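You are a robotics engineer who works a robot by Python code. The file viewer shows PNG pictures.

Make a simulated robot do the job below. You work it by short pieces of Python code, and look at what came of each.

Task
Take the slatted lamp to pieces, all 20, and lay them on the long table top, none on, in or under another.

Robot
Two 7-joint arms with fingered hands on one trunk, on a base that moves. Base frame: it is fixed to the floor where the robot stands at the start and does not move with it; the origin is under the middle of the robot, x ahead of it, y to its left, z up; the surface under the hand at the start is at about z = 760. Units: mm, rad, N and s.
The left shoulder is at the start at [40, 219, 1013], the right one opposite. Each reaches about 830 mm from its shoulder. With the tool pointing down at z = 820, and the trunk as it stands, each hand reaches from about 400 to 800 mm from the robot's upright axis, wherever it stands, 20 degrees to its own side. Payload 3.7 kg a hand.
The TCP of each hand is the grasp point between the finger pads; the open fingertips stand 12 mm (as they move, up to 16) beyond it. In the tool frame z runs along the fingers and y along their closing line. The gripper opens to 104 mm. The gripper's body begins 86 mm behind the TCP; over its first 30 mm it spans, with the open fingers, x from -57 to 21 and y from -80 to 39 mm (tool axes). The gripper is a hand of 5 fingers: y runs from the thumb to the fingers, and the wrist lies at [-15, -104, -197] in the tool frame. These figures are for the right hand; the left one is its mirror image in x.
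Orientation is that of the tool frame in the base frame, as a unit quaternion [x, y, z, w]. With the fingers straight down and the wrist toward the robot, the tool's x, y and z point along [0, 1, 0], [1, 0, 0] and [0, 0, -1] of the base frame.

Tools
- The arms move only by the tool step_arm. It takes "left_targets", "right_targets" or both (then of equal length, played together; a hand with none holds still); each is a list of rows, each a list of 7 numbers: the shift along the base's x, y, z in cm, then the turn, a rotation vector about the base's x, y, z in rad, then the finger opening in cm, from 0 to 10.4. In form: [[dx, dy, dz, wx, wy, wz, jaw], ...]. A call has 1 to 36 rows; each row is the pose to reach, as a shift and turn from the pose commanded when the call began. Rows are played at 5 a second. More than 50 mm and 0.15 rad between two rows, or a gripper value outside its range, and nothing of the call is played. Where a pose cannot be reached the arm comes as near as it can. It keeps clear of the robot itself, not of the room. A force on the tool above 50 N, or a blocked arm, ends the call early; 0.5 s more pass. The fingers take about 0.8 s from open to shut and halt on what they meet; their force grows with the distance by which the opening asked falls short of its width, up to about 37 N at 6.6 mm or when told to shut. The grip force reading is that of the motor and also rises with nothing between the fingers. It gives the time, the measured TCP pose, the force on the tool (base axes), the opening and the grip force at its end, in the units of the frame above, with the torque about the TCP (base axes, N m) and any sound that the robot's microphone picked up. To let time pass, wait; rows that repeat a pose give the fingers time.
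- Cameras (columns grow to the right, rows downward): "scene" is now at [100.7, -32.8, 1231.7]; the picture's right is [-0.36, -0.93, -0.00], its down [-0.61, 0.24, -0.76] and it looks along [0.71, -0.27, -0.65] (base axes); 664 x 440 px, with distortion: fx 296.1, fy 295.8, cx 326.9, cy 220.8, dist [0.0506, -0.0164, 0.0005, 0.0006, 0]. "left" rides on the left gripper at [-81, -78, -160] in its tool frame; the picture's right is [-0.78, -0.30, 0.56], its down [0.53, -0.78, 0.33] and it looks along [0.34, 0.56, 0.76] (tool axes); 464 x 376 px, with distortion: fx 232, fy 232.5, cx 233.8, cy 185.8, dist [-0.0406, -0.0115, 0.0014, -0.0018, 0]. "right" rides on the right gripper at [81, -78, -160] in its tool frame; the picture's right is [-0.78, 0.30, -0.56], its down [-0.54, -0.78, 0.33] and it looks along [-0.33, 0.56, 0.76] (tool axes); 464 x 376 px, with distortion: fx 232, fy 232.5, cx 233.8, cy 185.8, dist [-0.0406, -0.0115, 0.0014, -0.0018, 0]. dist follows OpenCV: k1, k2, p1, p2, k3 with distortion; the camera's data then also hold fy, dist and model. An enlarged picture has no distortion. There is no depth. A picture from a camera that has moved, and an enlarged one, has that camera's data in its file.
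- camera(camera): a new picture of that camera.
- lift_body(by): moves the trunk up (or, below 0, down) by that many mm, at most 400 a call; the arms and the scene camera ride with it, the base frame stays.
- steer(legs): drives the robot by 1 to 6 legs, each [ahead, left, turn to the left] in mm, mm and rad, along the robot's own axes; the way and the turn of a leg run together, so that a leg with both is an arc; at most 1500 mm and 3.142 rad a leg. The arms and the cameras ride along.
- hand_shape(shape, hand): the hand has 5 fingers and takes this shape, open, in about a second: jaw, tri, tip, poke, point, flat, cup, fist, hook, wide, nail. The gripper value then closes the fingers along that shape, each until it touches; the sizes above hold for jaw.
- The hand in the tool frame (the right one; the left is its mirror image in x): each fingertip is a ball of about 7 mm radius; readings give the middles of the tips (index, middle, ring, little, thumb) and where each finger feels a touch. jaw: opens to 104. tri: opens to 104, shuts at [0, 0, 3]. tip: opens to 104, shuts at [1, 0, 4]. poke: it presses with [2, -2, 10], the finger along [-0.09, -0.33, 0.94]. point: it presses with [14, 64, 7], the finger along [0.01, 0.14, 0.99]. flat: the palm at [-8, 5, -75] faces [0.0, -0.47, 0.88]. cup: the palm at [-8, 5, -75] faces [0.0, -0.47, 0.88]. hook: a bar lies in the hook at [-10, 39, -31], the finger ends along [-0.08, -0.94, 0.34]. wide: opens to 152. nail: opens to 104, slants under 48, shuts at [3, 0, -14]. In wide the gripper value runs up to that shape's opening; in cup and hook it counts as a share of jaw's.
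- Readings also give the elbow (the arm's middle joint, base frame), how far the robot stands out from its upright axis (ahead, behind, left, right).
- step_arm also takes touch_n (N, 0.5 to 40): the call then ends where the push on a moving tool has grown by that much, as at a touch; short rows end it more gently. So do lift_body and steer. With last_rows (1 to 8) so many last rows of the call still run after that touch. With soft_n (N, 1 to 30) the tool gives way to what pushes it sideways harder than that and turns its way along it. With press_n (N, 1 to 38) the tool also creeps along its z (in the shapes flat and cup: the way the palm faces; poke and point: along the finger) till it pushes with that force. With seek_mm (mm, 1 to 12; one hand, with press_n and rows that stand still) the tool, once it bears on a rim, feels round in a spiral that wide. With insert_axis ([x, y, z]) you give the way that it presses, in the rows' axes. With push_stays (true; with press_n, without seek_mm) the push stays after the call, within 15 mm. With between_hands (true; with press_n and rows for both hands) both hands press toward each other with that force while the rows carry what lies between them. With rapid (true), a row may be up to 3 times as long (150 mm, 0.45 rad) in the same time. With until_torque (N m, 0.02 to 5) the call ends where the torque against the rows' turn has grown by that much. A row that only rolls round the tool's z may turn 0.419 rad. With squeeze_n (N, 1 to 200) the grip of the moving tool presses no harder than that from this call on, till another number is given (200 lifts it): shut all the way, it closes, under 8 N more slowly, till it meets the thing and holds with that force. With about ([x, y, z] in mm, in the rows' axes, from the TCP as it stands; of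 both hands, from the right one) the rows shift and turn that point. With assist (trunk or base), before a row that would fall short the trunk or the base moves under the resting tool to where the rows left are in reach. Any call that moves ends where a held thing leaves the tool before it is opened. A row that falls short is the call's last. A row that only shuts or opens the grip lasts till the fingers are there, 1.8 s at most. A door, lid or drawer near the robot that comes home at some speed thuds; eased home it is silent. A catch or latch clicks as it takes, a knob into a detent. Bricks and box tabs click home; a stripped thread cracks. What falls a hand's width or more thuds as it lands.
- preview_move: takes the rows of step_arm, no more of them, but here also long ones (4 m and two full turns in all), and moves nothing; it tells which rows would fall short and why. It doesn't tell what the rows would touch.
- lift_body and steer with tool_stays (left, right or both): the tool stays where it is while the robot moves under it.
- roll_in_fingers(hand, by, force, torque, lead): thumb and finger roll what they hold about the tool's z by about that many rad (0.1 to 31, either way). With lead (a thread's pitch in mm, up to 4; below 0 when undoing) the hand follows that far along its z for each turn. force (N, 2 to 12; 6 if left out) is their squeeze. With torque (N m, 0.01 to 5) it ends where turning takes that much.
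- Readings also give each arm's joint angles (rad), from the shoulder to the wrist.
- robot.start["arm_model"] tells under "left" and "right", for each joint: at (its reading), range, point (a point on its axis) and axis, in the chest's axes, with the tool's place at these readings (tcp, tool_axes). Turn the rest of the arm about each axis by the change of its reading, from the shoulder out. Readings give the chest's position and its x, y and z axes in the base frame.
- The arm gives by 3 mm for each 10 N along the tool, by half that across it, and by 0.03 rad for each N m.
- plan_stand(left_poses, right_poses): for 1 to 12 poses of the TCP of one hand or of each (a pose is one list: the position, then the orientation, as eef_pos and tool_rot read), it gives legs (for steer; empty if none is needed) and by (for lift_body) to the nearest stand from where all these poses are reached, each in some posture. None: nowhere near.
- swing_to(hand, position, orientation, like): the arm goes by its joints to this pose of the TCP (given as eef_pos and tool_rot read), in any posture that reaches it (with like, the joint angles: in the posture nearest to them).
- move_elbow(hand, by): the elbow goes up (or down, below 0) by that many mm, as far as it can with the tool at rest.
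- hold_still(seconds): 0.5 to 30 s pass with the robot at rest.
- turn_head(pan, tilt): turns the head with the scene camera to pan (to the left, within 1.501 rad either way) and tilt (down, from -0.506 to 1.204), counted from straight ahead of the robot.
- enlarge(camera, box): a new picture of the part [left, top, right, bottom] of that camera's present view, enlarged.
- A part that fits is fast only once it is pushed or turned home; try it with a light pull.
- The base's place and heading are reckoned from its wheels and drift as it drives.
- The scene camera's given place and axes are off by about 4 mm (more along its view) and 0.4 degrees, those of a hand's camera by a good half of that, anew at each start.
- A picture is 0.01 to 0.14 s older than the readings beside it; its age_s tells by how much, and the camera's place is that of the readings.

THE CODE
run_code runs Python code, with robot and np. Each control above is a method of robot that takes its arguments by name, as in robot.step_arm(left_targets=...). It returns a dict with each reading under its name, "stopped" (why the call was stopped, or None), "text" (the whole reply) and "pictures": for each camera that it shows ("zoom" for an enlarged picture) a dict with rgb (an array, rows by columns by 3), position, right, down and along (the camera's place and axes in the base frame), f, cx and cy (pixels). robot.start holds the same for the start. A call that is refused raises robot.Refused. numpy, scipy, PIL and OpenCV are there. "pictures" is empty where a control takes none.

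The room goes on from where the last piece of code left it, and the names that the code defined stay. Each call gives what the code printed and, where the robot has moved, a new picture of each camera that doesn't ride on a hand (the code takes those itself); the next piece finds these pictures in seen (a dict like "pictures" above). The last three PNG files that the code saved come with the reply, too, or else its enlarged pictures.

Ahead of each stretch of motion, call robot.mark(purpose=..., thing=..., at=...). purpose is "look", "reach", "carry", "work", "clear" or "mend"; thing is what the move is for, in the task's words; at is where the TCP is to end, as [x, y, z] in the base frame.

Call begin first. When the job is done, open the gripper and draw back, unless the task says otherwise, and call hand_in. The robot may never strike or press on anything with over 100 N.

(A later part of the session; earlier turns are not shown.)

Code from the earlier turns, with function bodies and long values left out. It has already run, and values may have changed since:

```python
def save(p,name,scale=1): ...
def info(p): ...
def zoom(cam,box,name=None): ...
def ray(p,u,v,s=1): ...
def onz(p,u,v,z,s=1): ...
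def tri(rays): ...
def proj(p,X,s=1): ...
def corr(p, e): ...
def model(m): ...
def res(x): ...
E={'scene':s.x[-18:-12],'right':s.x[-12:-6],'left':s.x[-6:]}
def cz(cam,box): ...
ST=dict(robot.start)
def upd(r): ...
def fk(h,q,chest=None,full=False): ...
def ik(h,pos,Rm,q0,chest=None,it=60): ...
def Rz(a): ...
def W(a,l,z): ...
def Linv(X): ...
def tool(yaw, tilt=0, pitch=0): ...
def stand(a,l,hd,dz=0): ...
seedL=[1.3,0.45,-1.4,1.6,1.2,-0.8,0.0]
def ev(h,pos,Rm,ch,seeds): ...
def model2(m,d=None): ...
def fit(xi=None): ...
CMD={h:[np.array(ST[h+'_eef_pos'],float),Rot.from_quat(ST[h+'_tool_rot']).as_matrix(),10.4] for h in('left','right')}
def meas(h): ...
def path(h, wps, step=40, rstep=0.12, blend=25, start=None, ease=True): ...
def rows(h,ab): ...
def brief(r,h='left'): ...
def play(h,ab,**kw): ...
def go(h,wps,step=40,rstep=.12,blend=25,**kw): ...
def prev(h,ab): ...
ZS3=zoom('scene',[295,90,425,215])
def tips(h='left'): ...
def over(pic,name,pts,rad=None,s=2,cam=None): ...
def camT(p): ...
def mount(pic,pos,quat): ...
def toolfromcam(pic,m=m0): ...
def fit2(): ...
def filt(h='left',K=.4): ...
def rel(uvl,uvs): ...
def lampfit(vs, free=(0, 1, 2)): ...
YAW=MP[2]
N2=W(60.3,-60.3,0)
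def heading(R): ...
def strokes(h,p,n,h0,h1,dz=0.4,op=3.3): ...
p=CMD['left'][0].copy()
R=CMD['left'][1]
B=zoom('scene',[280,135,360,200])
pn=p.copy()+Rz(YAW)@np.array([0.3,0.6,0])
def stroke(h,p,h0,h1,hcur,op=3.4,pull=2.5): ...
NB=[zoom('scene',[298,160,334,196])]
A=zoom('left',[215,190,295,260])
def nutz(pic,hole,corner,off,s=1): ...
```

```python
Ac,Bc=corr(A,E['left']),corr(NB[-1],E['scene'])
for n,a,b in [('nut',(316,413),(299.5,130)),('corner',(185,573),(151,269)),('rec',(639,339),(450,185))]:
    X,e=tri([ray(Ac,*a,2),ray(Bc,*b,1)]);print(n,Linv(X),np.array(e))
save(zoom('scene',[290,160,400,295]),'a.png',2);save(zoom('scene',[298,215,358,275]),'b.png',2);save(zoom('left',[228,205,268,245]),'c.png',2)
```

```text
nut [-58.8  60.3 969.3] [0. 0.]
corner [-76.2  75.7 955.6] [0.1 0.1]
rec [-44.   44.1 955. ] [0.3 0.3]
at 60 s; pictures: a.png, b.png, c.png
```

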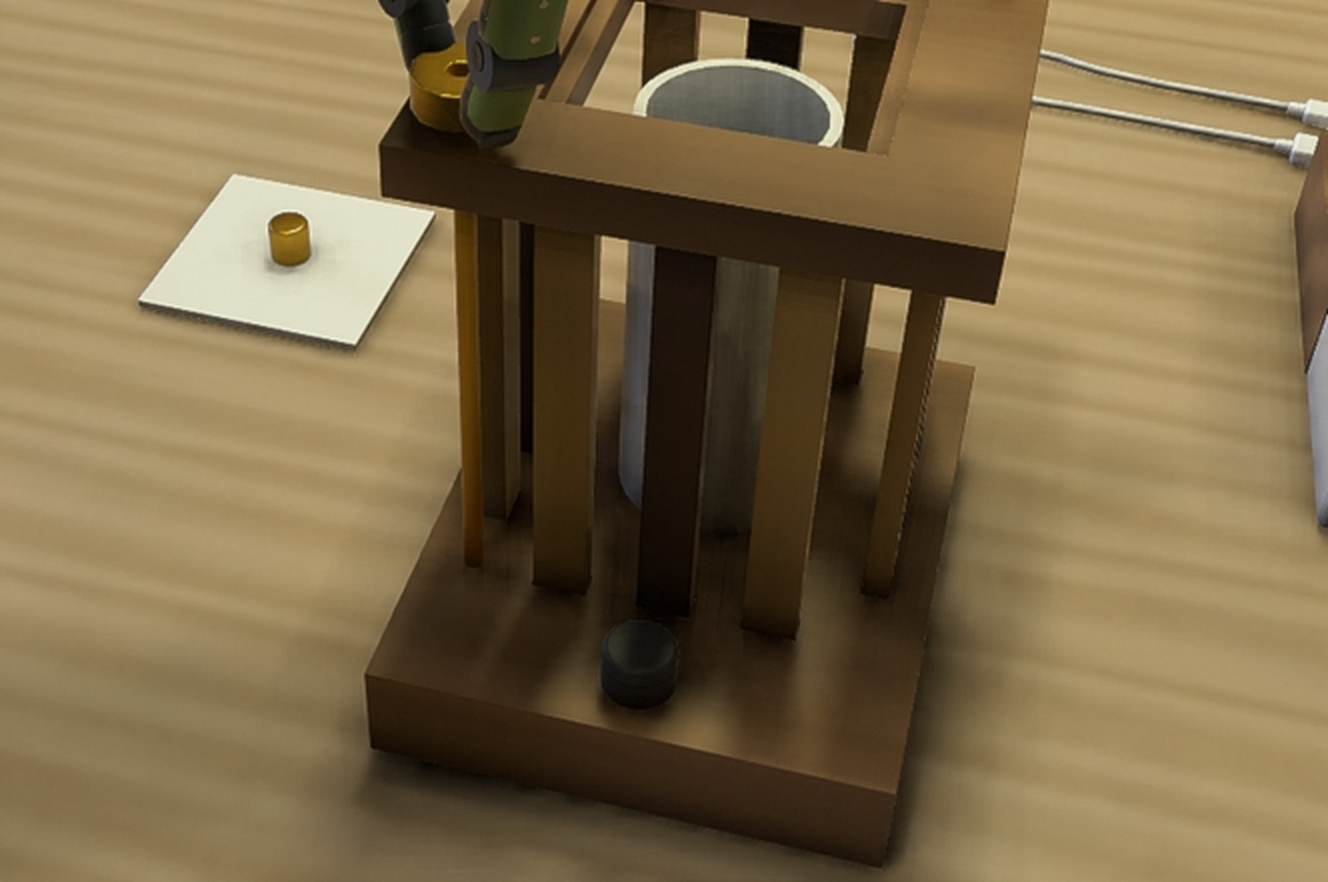

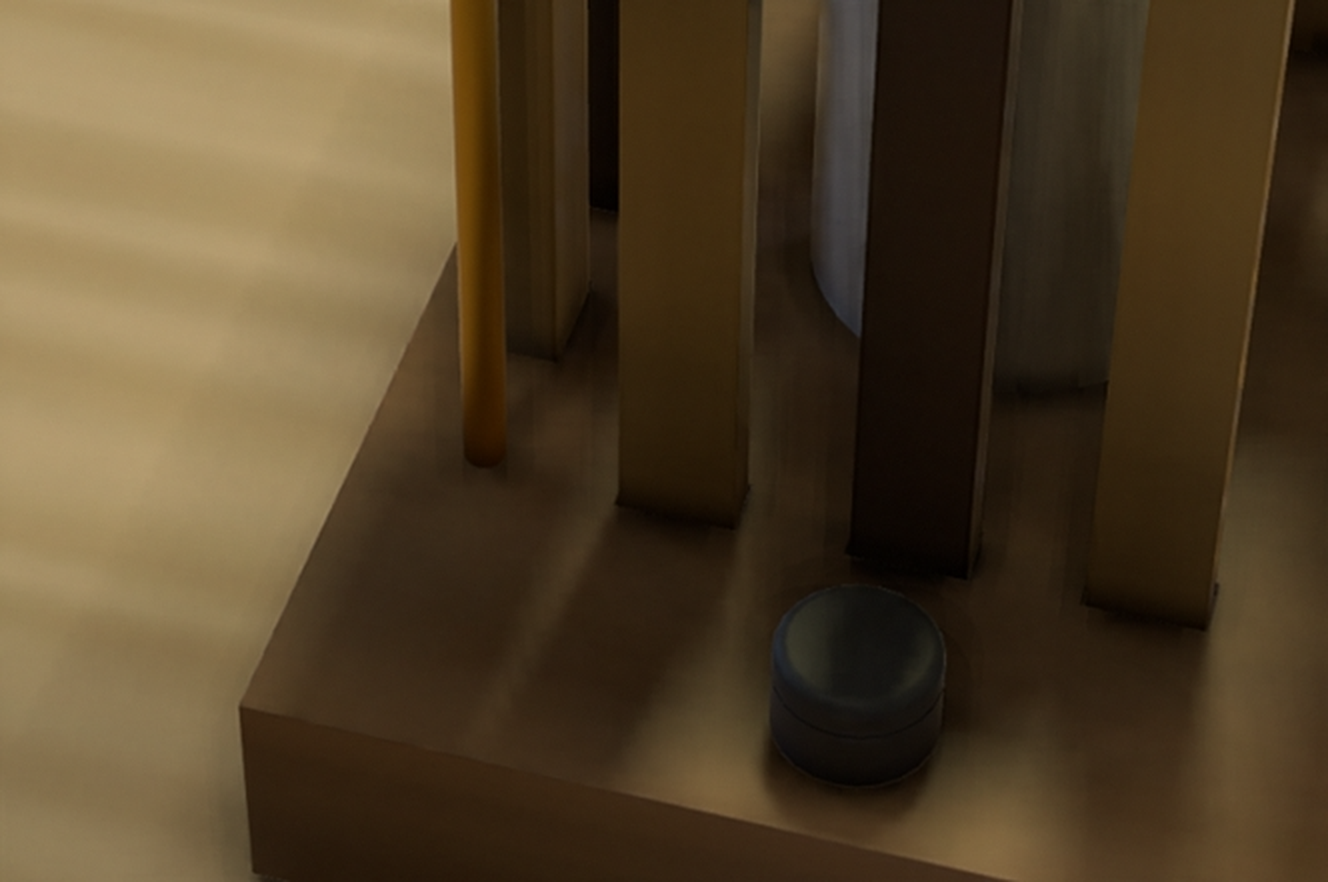

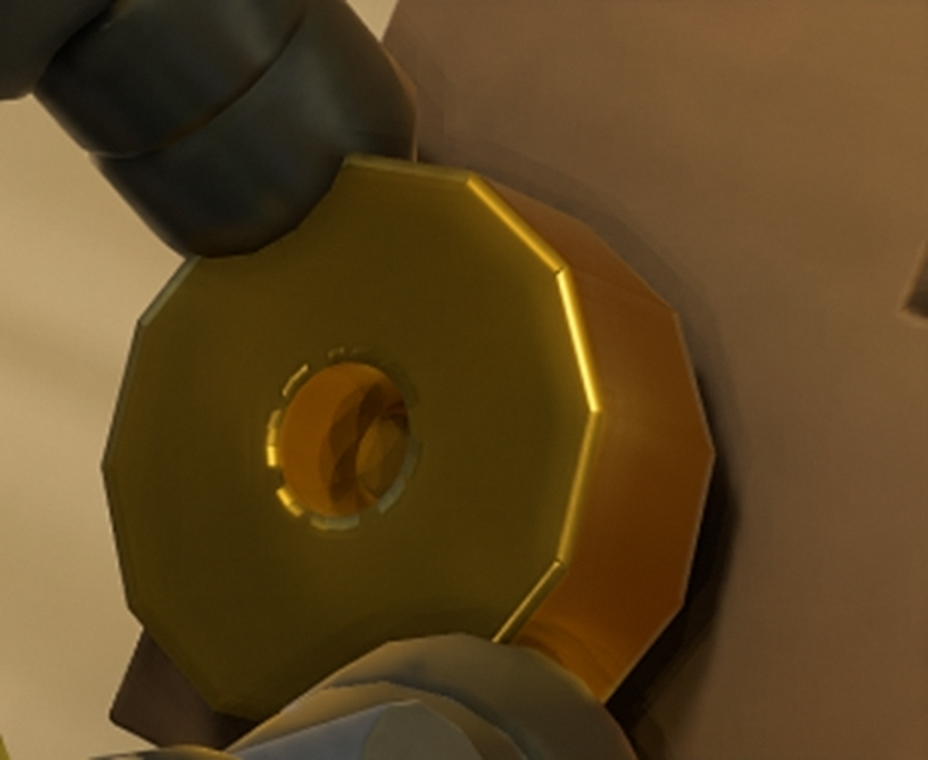

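```python
def quiet(h,ab,**kw):
    r=upd(robot.step_arm(**{h+'_targets':rows(h,ab)},**kw))
    if r['stopped']:
        p_,R_=meas(h);CMD[h]=[p_,R_,ab[-1][2]];brief(r,h)
    else: CMD[h]=list(ab[-1])
    return r
def unscrew(h,pn,h0,h1,n,thr=-1.6,pull=3.0):
    for i in range(n):
        pn[2]+=0.8*abs(h1-h0)/360
        r=quiet(h,stroke(h,pn,h0,h1,heading(CMD[h][1]),pull=pull))
        print(i,r['t'],'z',round(pn[2],1),'err',meas(h)[0]-CMD[h][0],'F',r[h+'_contact_force'],'Tz',r[h+'_wrist_torque'][2],'gap',r[h+'_finger_gap'],r.get(h+'_touch'),[l for l in r['text'].split('\n') if 'sound' in l or 'heard' in l])
        if r['stopped'] or r[h+'_contact_force'][2]>thr or r[h+'_finger_gap']<14: break
    return r
pn=pn+np.array([-.2,.6,0])
r=unscrew('left',pn,-115,48,4)
NB.append(zoom('scene',[298,160,334,196]));save(NB[-1],'a.png');save(zoom('left',[228,205,268,245]),'c.png',2)
```

```text
0 67.3 z 969.7 err [ 0.4  0.8 -0.7] F [-2.6, 3.4, -3.6] Tz 0.0 gap 20.9 [[1.2, 13.1, 4.2], None, None, None, [-0.1, -13.2, 2.8]] []
1 74.5 z 970.0 err [-0.3  0.2 -1.6] F [-1.6, 5.1, -3.1] Tz -0.03 gap 19.5 [[-1.2, 10.5, 3.4], None, None, None, [0.0, -13.3, 1.8]] []
2 81.6 z 970.4 err [ 0.3  0.6 -0.9] F [-0.3, 3.5, -3.0] Tz -0.02 gap 16.2 [[0.2, 10.7, 3.4], None, None, None, [1.2, -12.9, 2.5]] []
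3 88.0 z 970.7 err [-0.3  0.9 -1.4] F [-1.8, 5.0, -2.3] Tz -0.01 gap 20.6 [[-1.3, 11.7, 4.2], None, None, None, [1.1, -12.8, 2.1]] []
at 88 s; pictures: scene, a.png, c.png
```

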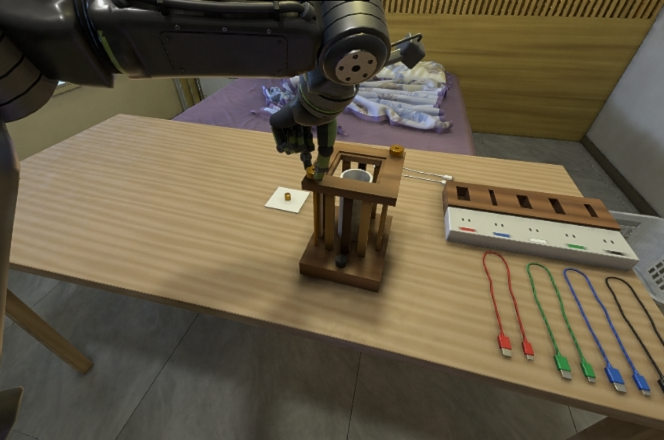

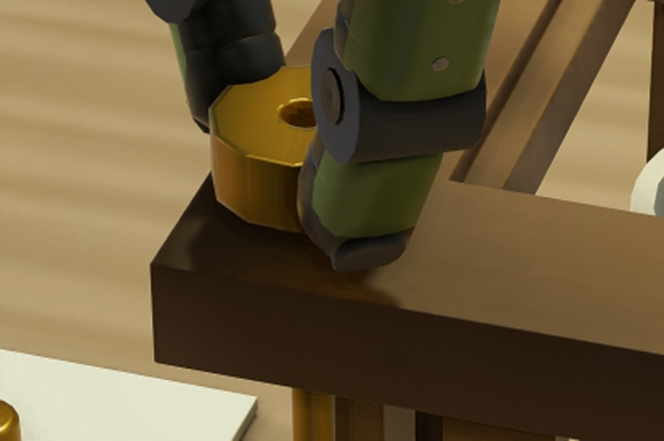

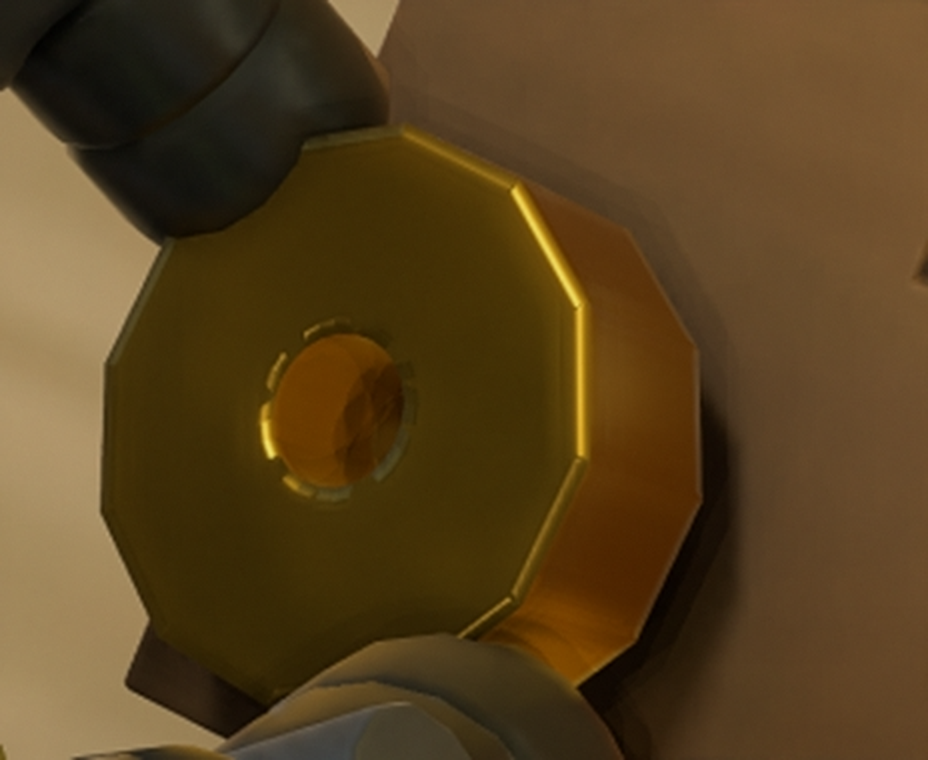

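```python
def unscrew(h,pn,h0,h1,n,thr=-1.5,pull=3.0,pitch=1.1):
    for i in range(n):
        pn[2]+=pitch*abs(h1-h0)/360
        r=quiet(h,stroke(h,pn,h0,h1,heading(CMD[h][1]),pull=pull))
        print(i,r['t'],'z',round(pn[2],1),'err',meas(h)[0]-CMD[h][0],'F',r[h+'_contact_force'],'Tz',r[h+'_wrist_torque'][2],'gap',r[h+'_finger_gap'],r.get(h+'_touch'),[l for l in r['text'].split('\n') if l.split(':')[0] not in robot.start and 'touch' not in l and 'joints allow' not in l])
        if r['stopped'] or r[h+'_contact_force'][2]>thr or r[h+'_finger_gap']<14: break
    return r
pn=pn+np.array([-.3,.5,0.7])
r=unscrew('left',pn,-115,48,4)
NB.append(zoom('scene',[298,160,334,196]));save(NB[-1],'a.png');save(zoom('left',[228,205,268,245]),'c.png',2)
```

```text
0 94.7 z 971.9 err [ 0.1 -0.3 -3.2] F [0.3, 2.9, -4.0] Tz -0.01 gap 19.8 [[-1.1, 11.7, 4.5], None, None, None, [0.4, -11.5, 3.6]] []
1 102.0 z 972.4 err [ 0.5 -1.6  0.9] F [1.5, 2.0, -0.9] Tz -0.02 gap 18.4 [[-0.4, 12.5, 4.4], None, None, None, [-2.3, -13.0, 2.8]] []
at 102 s; pictures: scene, a.png, c.png
```

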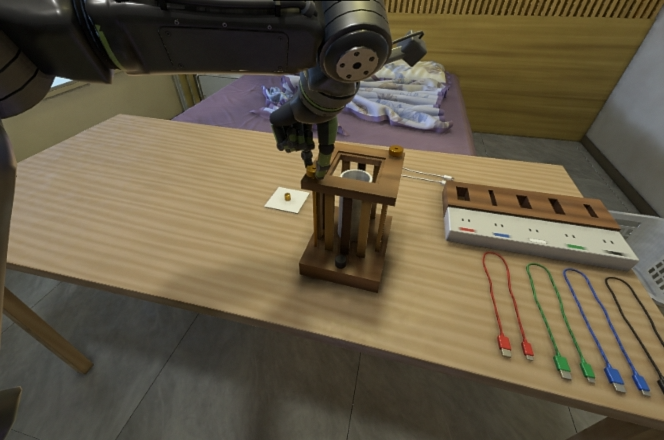

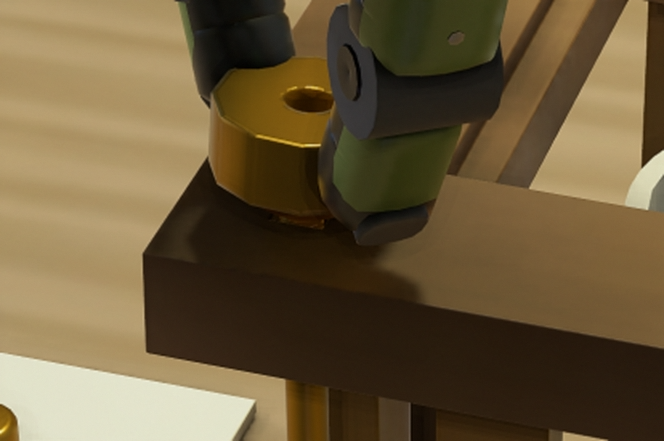

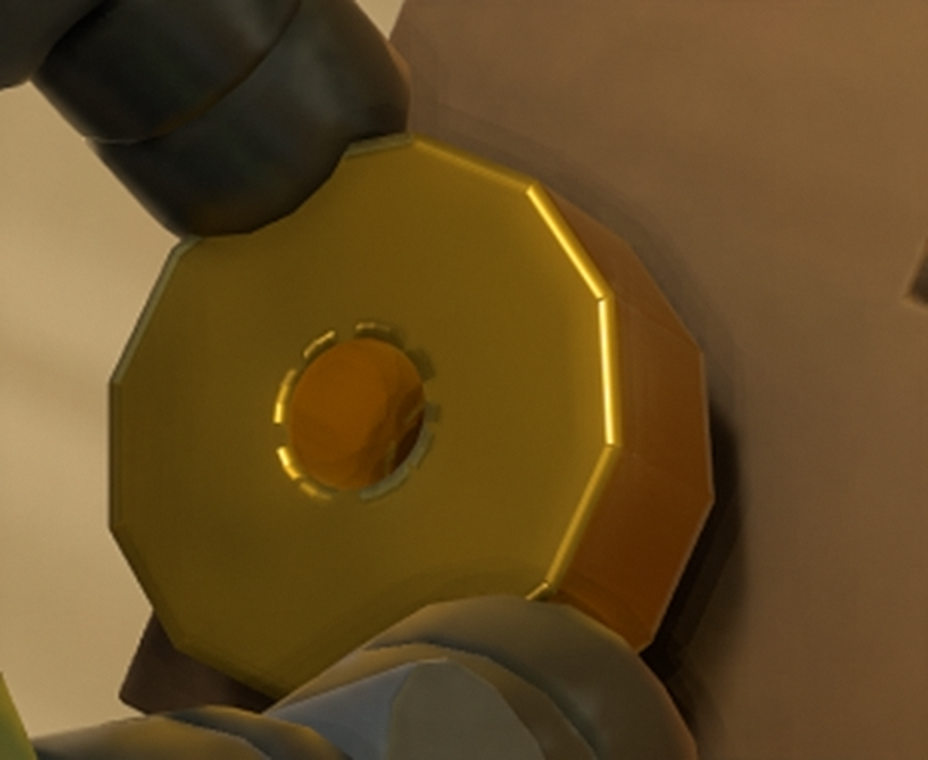

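```python
robot.mark(purpose='carry',thing='near brass nut',at=W(-170,60,775).tolist())
p=CMD['left'][0].copy();R=CMD['left'][1]
r=play('left',[(p+[0,0,z],R,0) for z in (3,7,12,17)],touch_n=4)
save(zoom('scene',[290,150,350,200]),'a.png',2);save(zoom('scene',[280,135,440,300]),'b.png',2)
```

```text
t 103.8 stopped None | L [-59.2  60.6 993.3] err [ 0.8 -0.7  0.9] rot [-0.001, -0.002, 0.0] F [-0.1, -0.4, -0.6] T [0.02, 0.02, -0.02] gap 18.5 gf 12.1
    left_touch: [[1.0, 11.9, 3.5], -, -, -, [-1.3, -12.3, 3.5]]
    left joints allow a turn about the tool's z of: [3.142, -1.222]
at 104 s; pictures: scene, a.png, b.png
```

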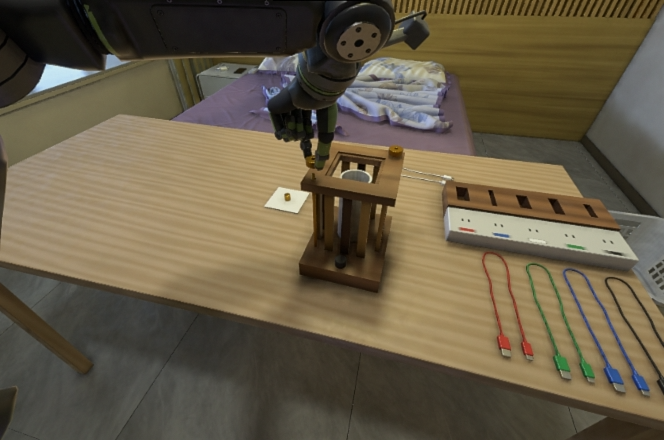

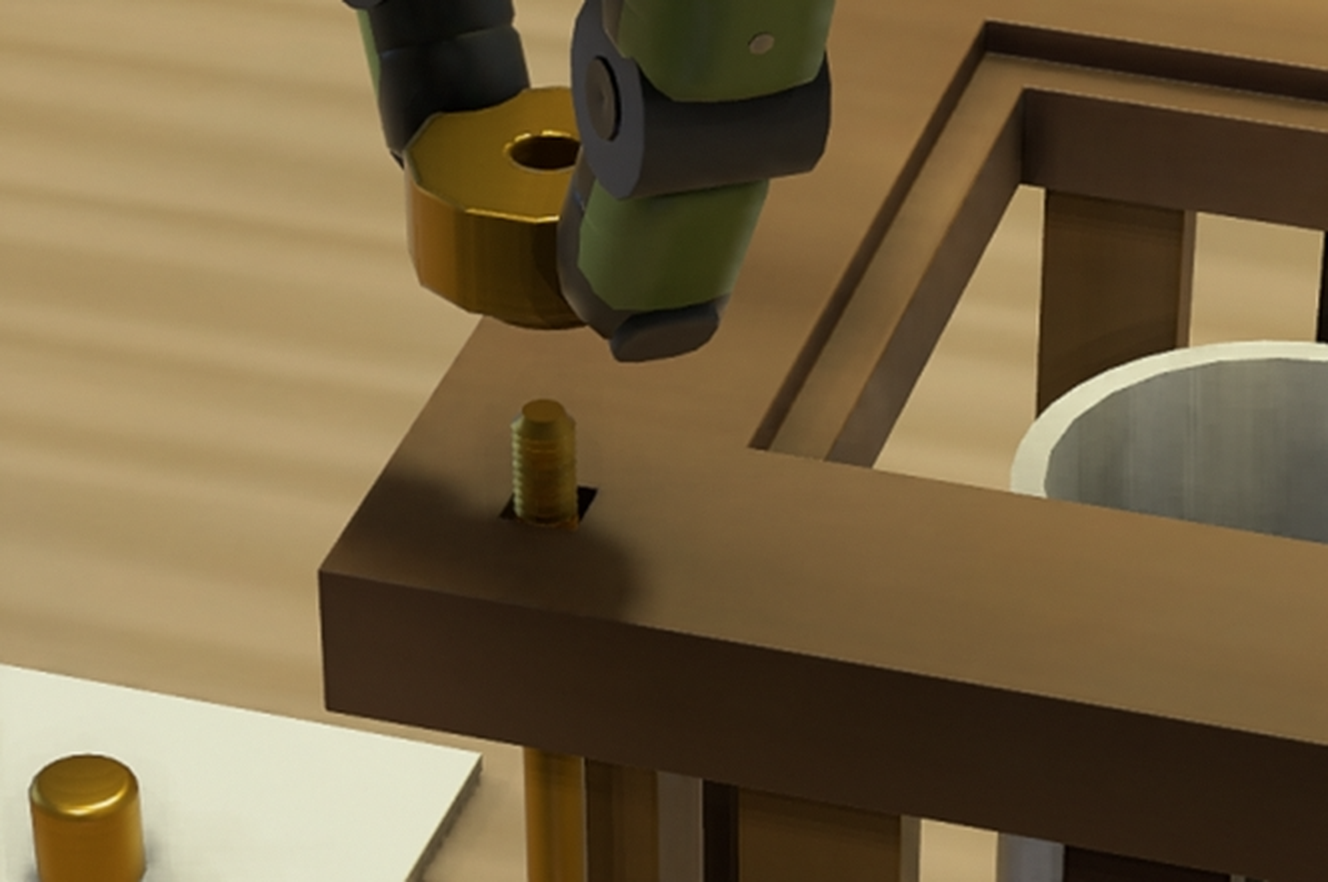

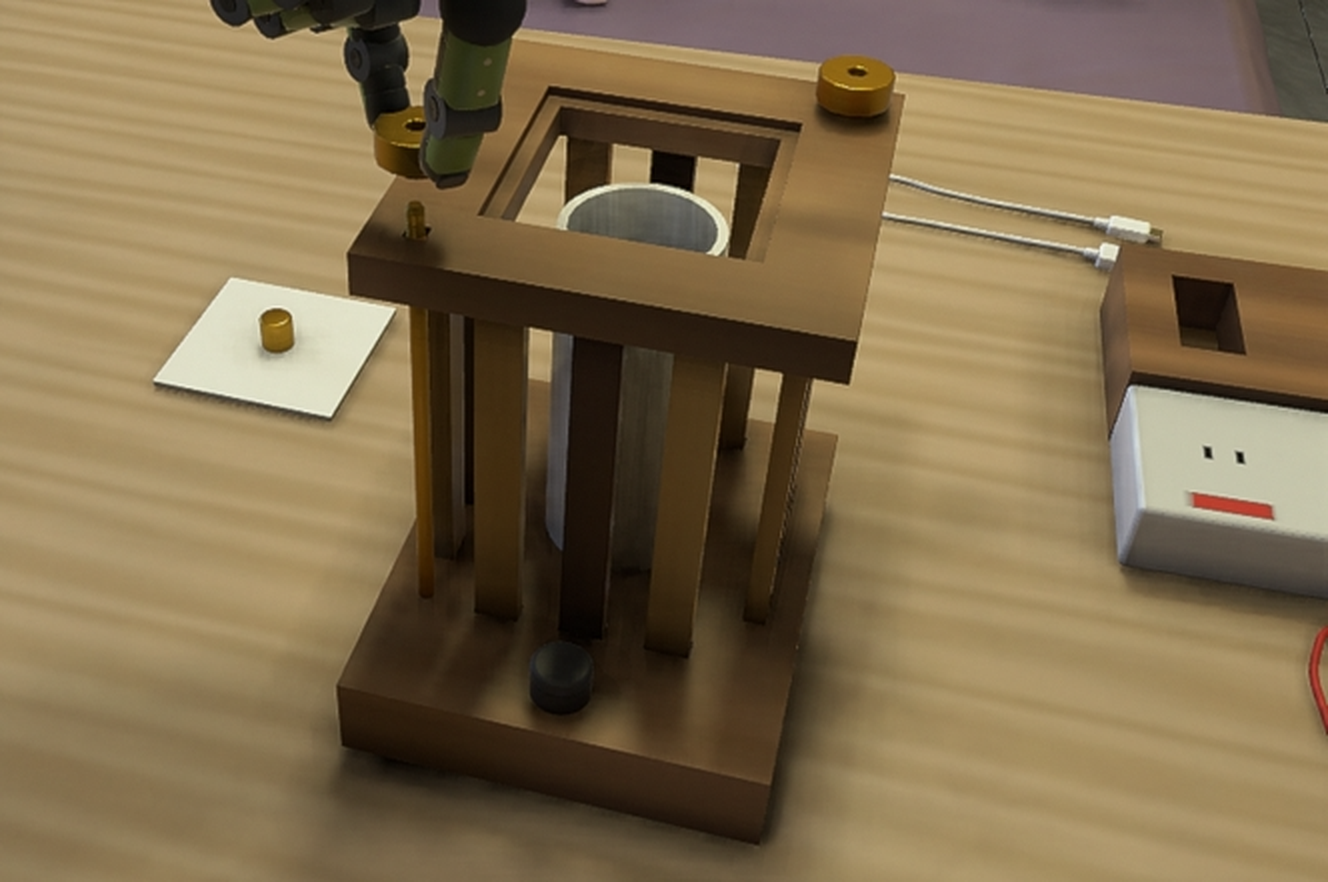

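```python
TC=np.array([535.5,-293.2,0]);TY=-0.385
def TW(a,l,z): return Rz(TY)@np.array([a,l,0.])+TC+[0,0,z]
def Tinv(X): return Rz(-TY)@(np.array(X)-TC)
def ttool(yaw,tilt=0,pitch=0): return tool(yaw+np.degrees(TY-YAW),tilt,pitch)
cp=np.array(ST['chest position']);cR=np.array(ST['chest axes']).T;print(cp,Tinv(cp),ST['trunk travel left (down, up)'])
for da,dz in [(0,0),(0,100),(0,160),(60,100),(60,160)]:
    ch=(np.r_[cp[:2],1013+dz]+Rz(TY)@[da,0,0],cR);o=[]
    for seq in ([-45,-75,-90,-105,-120],[-15,15,45,60,75]):
        q=[1.69,0.23,-1.19,0.97,1.49,-1.33,-0.08]
        for hd in seq:
            q,ep,er,mg,el=ik('left',N2+[0,0,970],tool(hd),q,ch);o.append((hd,round(float(mg),2) if ep<1 else -round(ep)))
    print(da,dz,o)
    o=[]
    for nm,ps,Rm in [('nut',[(-170,60)],ttool(-45)),('frame',[(50,330)],ttool(0)),('P idx',[(-150,140),(-150,340)],ttool(-90,45)),('P lit',[(-170,535),(30,535)],ttool(0,-38))]:
        o.append(nm+str([round(float(ev('left',TW(*p_,772),Rm,ch,[seedL])[0]),2) for p_ in ps]))
    print('    ',o)
```

```text
[ -22.1 -158.1 1009.8] [-567.5  -84.2 1009.8] [-248.0, 224.0]
0 0 [(-45, 0.64), (-75, 0.4), (-90, -20), (-105, -42), (-120, -63), (-15, 0.65), (15, 0.5), (45, 0.29), (60, 0.09), (75, -36)]
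     ['nut[0.26]', 'frame[1.03]', 'P idx[0.21, 0.37]', 'P lit[0.54, -0.32]']
0 100 [(-45, 0.7), (-75, 0.55), (-90, -3), (-105, -29), (-120, -50), (-15, 0.7), (15, 0.56), (45, 0.35), (60, 0.23), (75, -35)]
     ['nut[0.37]', 'frame[1.1]', 'P idx[0.39, -0.12]', 'P lit[-0.06, -0.4]']
0 160 [(-45, 0.71), (-75, 0.56), (-90, 0.17), (-105, -28), (-120, -49), (-15, 0.71), (15, 0.58), (45, 0.38), (60, 0.24), (75, -5)]
     ['nut[0.49]', 'frame[0.96]', 'P idx[0.54, 0.59]', 'P lit[-0.16, -0.46]']
60 100 [(-45, 0.82), (-75, 0.71), (-90, 0.57), (-105, 0.4), (-120, 0.2), (-15, 0.7), (15, 0.51), (45, 0.34), (60, 0.25), (75, 0.15)]
     ['nut[0.17]', 'frame[1.07]', 'P idx[0.22, -0.05]', 'P lit[0.51, -0.31]']
60 160 [(-45, 0.86), (-75, 0.77), (-90, 0.64), (-105, 0.47), (-120, 0.28), (-15, 0.76), (15, 0.52), (45, 0.35), (60, 0.27), (75, 0.18)]
     ['nut[0.3]', 'frame[1.19]', 'P idx[0.39, -0.43]', 'P lit[-0.07, -0.38]']
at 104 s; pictures: none, as the robot has not moved
```

```python
seedP=[1.39,0.32,-1.64,1.56,0.43,-1.2,0.67]
for dz in (0,60,110):
    ch=(np.r_[cp[:2],1013+dz],cR);o=[]
    for nm,ps,Rm in [('F',[(-61,32),(-61,-32)],tool(0,28)),('B',[(61,32),(61,-32)],tool(0,28)),('L',[(-32,61),(32,61)],tool(-90,28)),('R',[(-32,-61),(32,-61)],tool(-90,28))]:
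        o.append(nm+str([round(float(ev('left',W(*p_,935),Rm,ch,[seedL])[0]),2) for p_ in ps]))
    for nm,ps,Rm in [('nut',[(-165,70),(-165,20)],ttool(-45)),('nut',[(-165,70),(-165,20)],ttool(-70)),('frame',[(90,340)],ttool(0)),('P',[(-165,280),(25,280),(-165,475),(25,475)],ttool(0,-35))]:
        o.append(nm+str([round(float(ev('left',TW(*p_,772),Rm,ch,[seedL,seedP])[0]),2) for p_ in ps]))
    print(dz,o)
```

```text
0 ['F[0.36, 0.36]', 'B[0.42, 0.4]', 'L[0.83, 0.78]', 'R[0.84, 0.83]', 'nut[0.28, 0.28]', 'nut[0.44, 0.43]', 'frame[0.93]', 'P[0.59, 1.05, 0.23, -0.15]']
60 ['F[0.35, 0.35]', 'B[0.44, 0.43]', 'L[0.78, 0.88]', 'R[0.8, 0.86]', 'nut[0.33, 0.33]', 'nut[0.49, 0.48]', 'frame[0.86]', 'P[0.53, 1.03, 0.17, -0.18]']
110 ['F[0.34, 0.34]', 'B[0.47, 0.45]', 'L[0.77, 0.97]', 'R[0.79, 0.87]', 'nut[0.41, 0.41]', 'nut[0.56, 0.56]', 'frame[0.75]', 'P[0.37, 0.93, 0.47, -0.22]']
at 104 s; pictures: none, as the robot has not moved
```

```python
robot.mark(purpose='carry',thing='near brass nut',at=TW(-175,75,775).tolist())
ab=path('left',[(TW(-110,80,1005),ttool(5),0),(TW(-190,90,950),ttool(-40),0),(TW(-185,80,830),ttool(-60),0),(TW(-175,75,786),ttool(-60),0)],step=42,rstep=.14,blend=35)
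print(len(ab));r=prev('left',ab)
if 'every row' in r['text']:
    r=play('left',ab)
    r=go('left',[(TW(-175,75,768),None,0)],step=6,touch_n=3)
    save(zoom('scene',[230,240,330,310]),'a.png',2);save(zoom('left',[205,180,305,270]),'b.png',2)
```

```text
16
every row is in reach
left fingertips at the last pose, as now bent (base frame): [[403.0, -175.0, 783.0], [411.0, -156.0, 846.0], [426.0, -151.0, 852.0], [438.0, -149.0, 857.0], [399.0, -141.0, 784.0]]
t 108.2 stopped None | L [-177.7   68.   786.4] err [0.6 0.8 0.4] rot [0.002, -0.002, -0.001] F [-0.4, 0.6, -0.6] T [0.02, -0.03, 0.01] gap 18.4 gf 11.9
    left_touch: [[-0.3, 10.6, 3.5], -, -, -, [-2.3, -13.2, 2.7]]
    left joints allow a turn about the tool's z of: [3.316, -2.443]
t 109.7 stopped stopped in row 4 (left hand): the force on the tool changed by as much as was asked; the commanded pose now lies on the row's line, as far along as the tool got | L [-176.7   67.3  775.7] err [0. 0. 0.] rot [0.002, -0.002, -0.001] F [-0.6, 0.8, 0.3] T [-0.01, 0.0, 0.05] gap 19.4 gf 11.9
    left_touch: [[0.0, 11.1, 4.1], -, -, -, [-2.4, -13.8, 2.9]]
    left joints allow a turn about the tool's z of: [3.316, -2.443]
    stopped in row 4 (left hand): the force on the tool changed by as much as was asked; the commanded pose now lies on the row's line, as far along as the tool got
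at 110 s; pictures: scene, a.png, b.png
```

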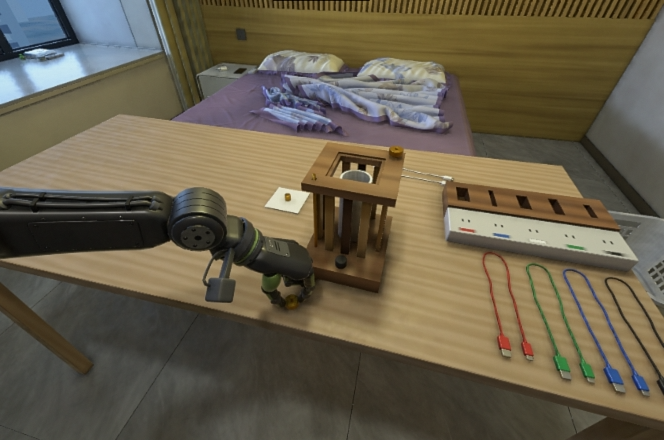

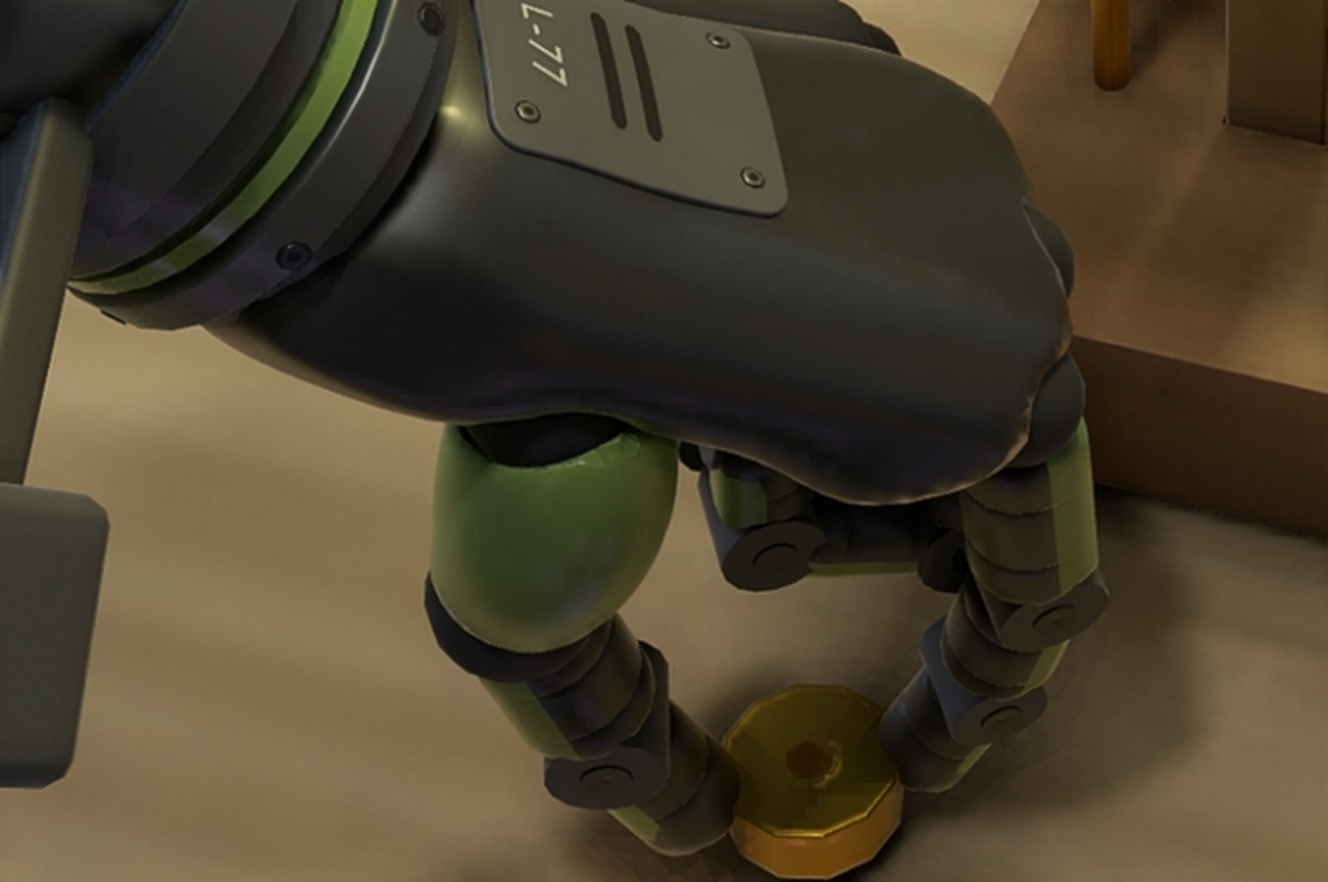

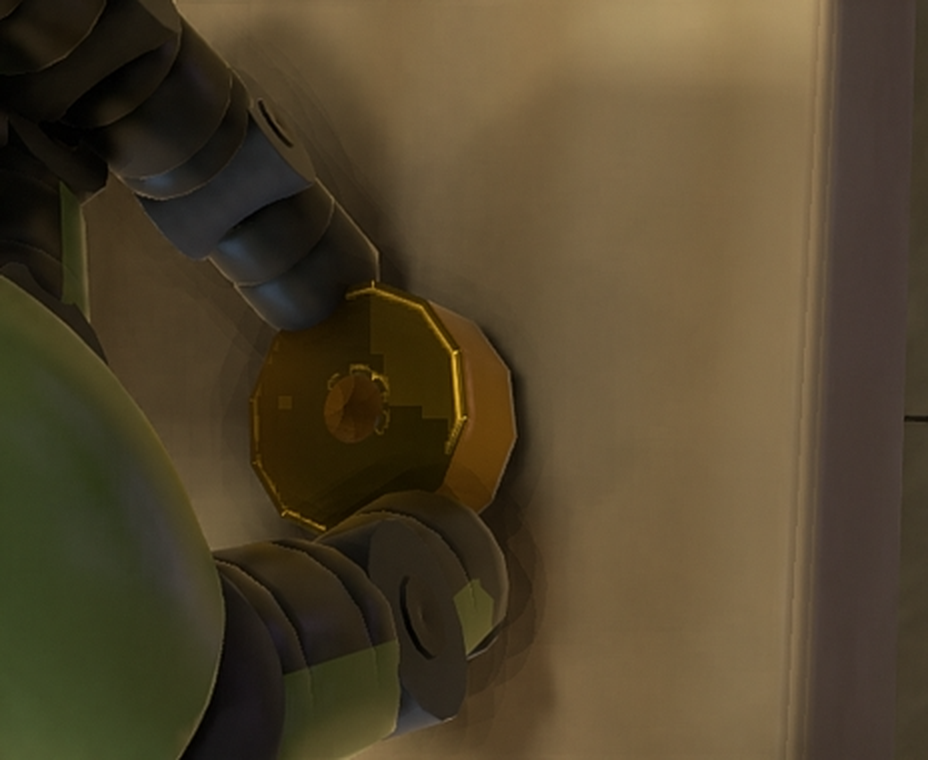

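```python
robot.mark(purpose='clear',thing='near brass nut',at=TW(-178,75,800).tolist())
p=CMD['left'][0].copy();R=CMD['left'][1]
r=play('left',[(p+[0,0,.5],R,3.4),(p+[0,0,8],R,4.0),(TW(-180,77,810),R,4.2)])
robot.mark(purpose='reach',thing='far brass nut',at=(N2+[0,0,968]).tolist())
ab=path('left',[(TW(-190,80,900),ttool(-60),4.2),(TW(-165,60,1010),ttool(-62),4.2),(W(0,-20,1020),tool(-70),4.2),(N2+[0,0,1005],tool(-76),4.2),(N2+[0,0,988],tool(-76),4.2)],step=44,blend=30)
r=prev('left',ab)
if 'every row' in r['text']:
    r=play('left',ab);print(r['left_joint angles'])
    A=zoom('left',[190,160,310,290]);B=zoom('scene',[360,115,440,180]);save(A,'a.png',2);save(B,'b.png',2)
```

```text
t 111.5 stopped None | L [-182.9   69.4  810.1] err [0.3 0.4 0.1] rot [0.002, -0.002, 0.001] F [-0.3, -0.2, -0.2] T [0.03, -0.01, -0.03] gap 41.0 gf 0.0
    left joints allow a turn about the tool's z of: [3.316, -2.443]
every row is in reach
left fingertips at the last pose, as now bent (base frame): [[563.0, -398.0, 983.0], [577.0, -369.0, 1034.0], [593.0, -368.0, 1043.0], [605.0, -370.0, 1049.0], [572.0, -343.0, 984.0]]
t 114.6 stopped None | L [ 61.7 -60.6 987.2] err [ 1.1 -0.8 -0.8] rot [0.002, 0.002, 0.002] F [0.0, 0.4, 0.1] T [0.01, 0.02, 0.01] gap 40.9 gf 0.2
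    left joints allow a turn about the tool's z of: [0.0, -2.269]
[1.85, 0.003, -1.482, 0.318, 2.115, -1.501, -0.962]
at 115 s; pictures: scene, a.png, b.png
```

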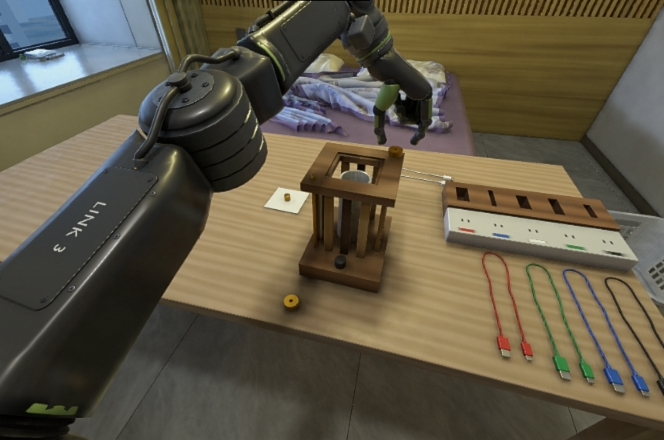

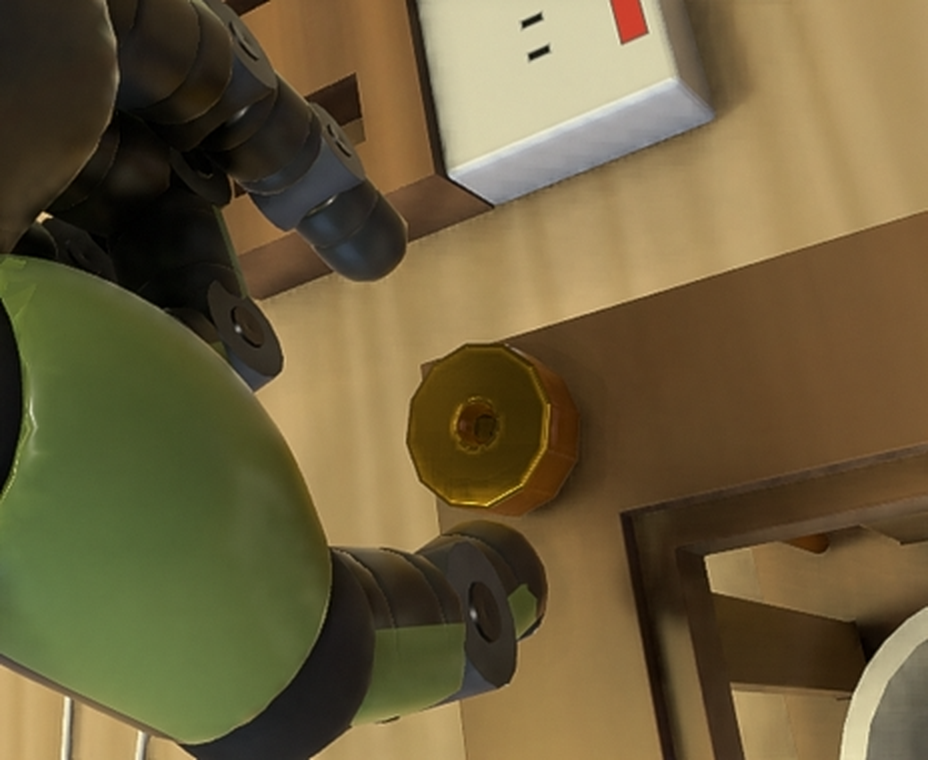

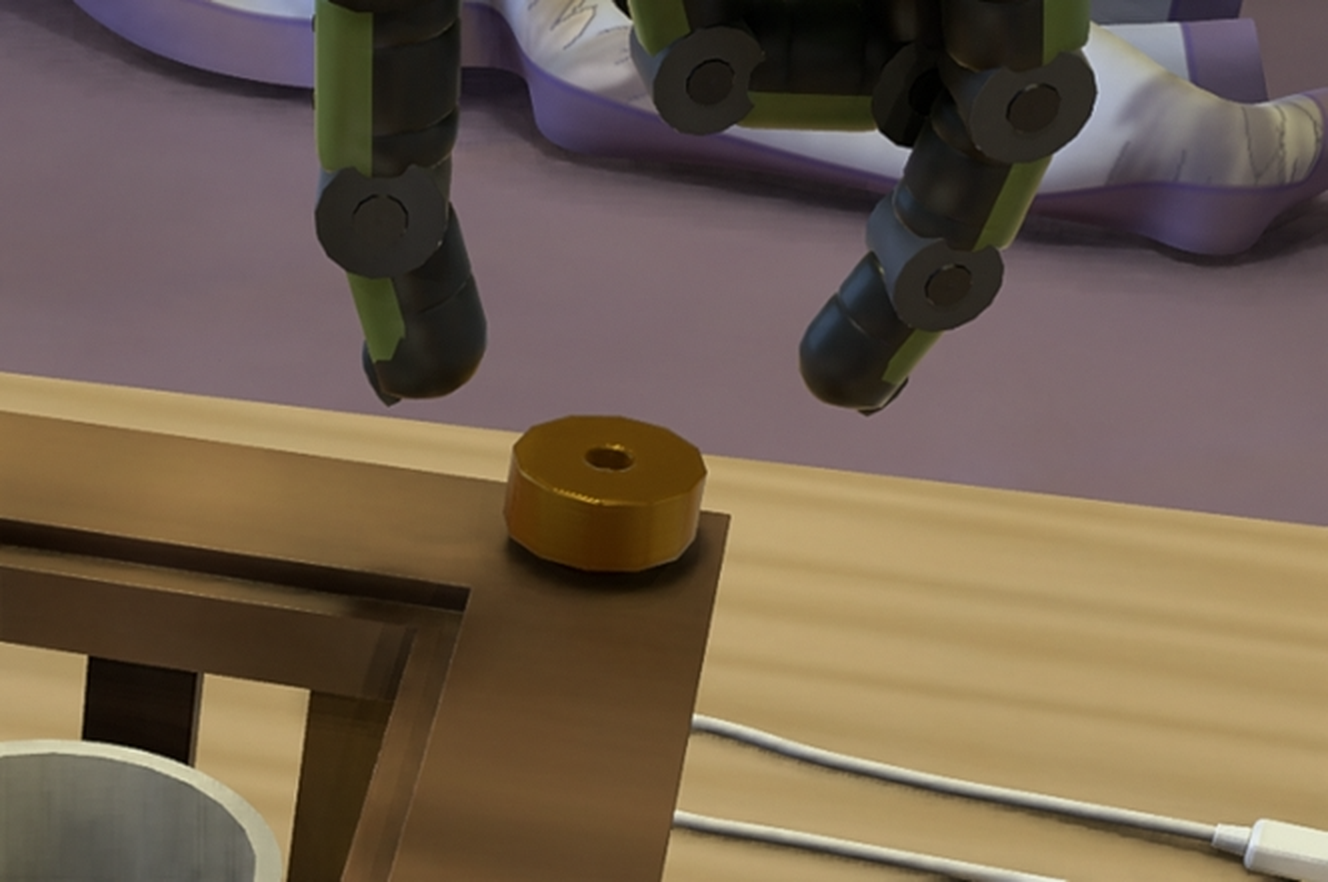

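```python
Ac,Bc=corr(A,E['left']),corr(B,E['scene']);R=CMD['left'][1];Q={}
for n,a,b in [('idx',(364,238),(853,355)),('thumb',(494,575),(429,342)),('nut',(476,423),(609,458)),('corner',(421,364),(730,514)),('rec',(621,513),(470,588))]:
    X,e=rel(a,b);Q[n]=X;print(n,Linv(X),R.T@(X-CMD['left'][0]),np.array(e))
print(Linv(toolfromcam(A)[0]))
_=prev('left',[(CMD['left'][0]-[0,0,19],tool(h),4.2) for h in np.linspace(-76,56,12)])
```

```text
idx [ 66.  -89.7 984.3] [-1.6 29.9  3.7] [0.3 0.3]
thumb [ 50.4 -35.6 986.1] [ -3.7 -26.4   1.9] [0.3 0.3]
nut [ 59.  -61.  968.8] [-1.4  0.4 19.2] [0.1 0.1]
corner [ 75.7 -78.1 954.4] [10.7 21.  33.6] [0.2 0.2]
rec [ 44.1 -46.  954.8] [-12.3 -17.8  33.2] [0.2 0.2]
[ 59.7 -62.  987.5]
every row is in reach
left fingertips at the last pose, as now bent (base frame): [[591.0, -356.0, 964.0], [559.0, -366.0, 1015.0], [548.0, -354.0, 1023.0], [542.0, -345.0, 1030.0], [543.0, -387.0, 965.0]]
at 115 s; pictures: scene
```

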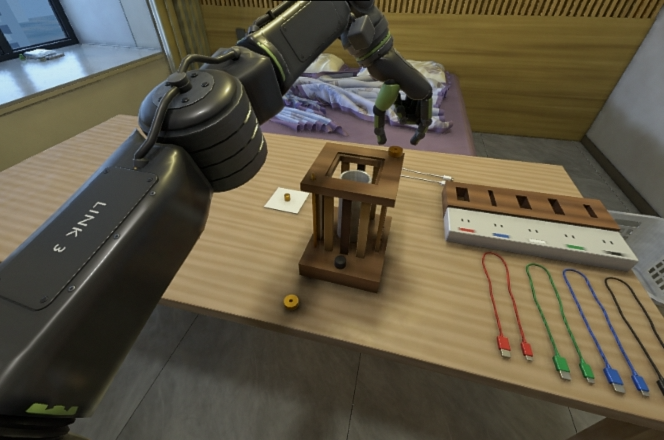

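```python
pn=CMD['left'][0]+R@np.array([0.2,-1.0,19.6])
r=play('left',[(pn+[0,0,12],R,4.0),(pn+[0,0,4],R,3.6),(pn,R,3.4),(pn,R,0)],squeeze_n=20)
robot.mark(purpose='work',thing='far brass nut',at=pn.tolist())
A=zoom('left',[215,190,295,260]);save(A,'a.png',2)
r=play('left',[(pn,tool(h),0) for h in (-70,-60,-48,-33,-15,5,24,40,50)])
A=zoom('left',[215,190,295,260]);B=zoom('scene',[360,115,440,180]);save(A,'b.png',2);save(B,'c.png',2)
```

```text
t 117.0 stopped None | L [ 61.5 -60.8 966.6] err [ 0.6 -1.9 -1.8] rot [-0.0, -0.002, 0.006] F [2.7, 0.0, 0.3] T [-0.07, 0.01, 0.05] gap 22.8 gf 20.3
    left_touch: [[-3.7, 11.4, 4.2], -, -, -, [0.2, -13.1, 1.8]]
    left joints allow a turn about the tool's z of: [0.0, -2.269]
t 119.2 stopped None | L [ 59.6 -58.4 967.8] err [-0.2  1.1 -0.6] rot [0.001, -0.006, -0.004] F [-4.1, 6.8, 0.4] T [0.02, 0.02, -0.04] gap 20.1 gf 19.9
    left_touch: [[-4.1, 11.0, 2.4], -, -, -, [0.8, -13.6, 2.9]]
    left joints allow a turn about the tool's z of: [2.094, -0.175]
at 119 s; pictures: scene, a.png, b.png, c.png
```

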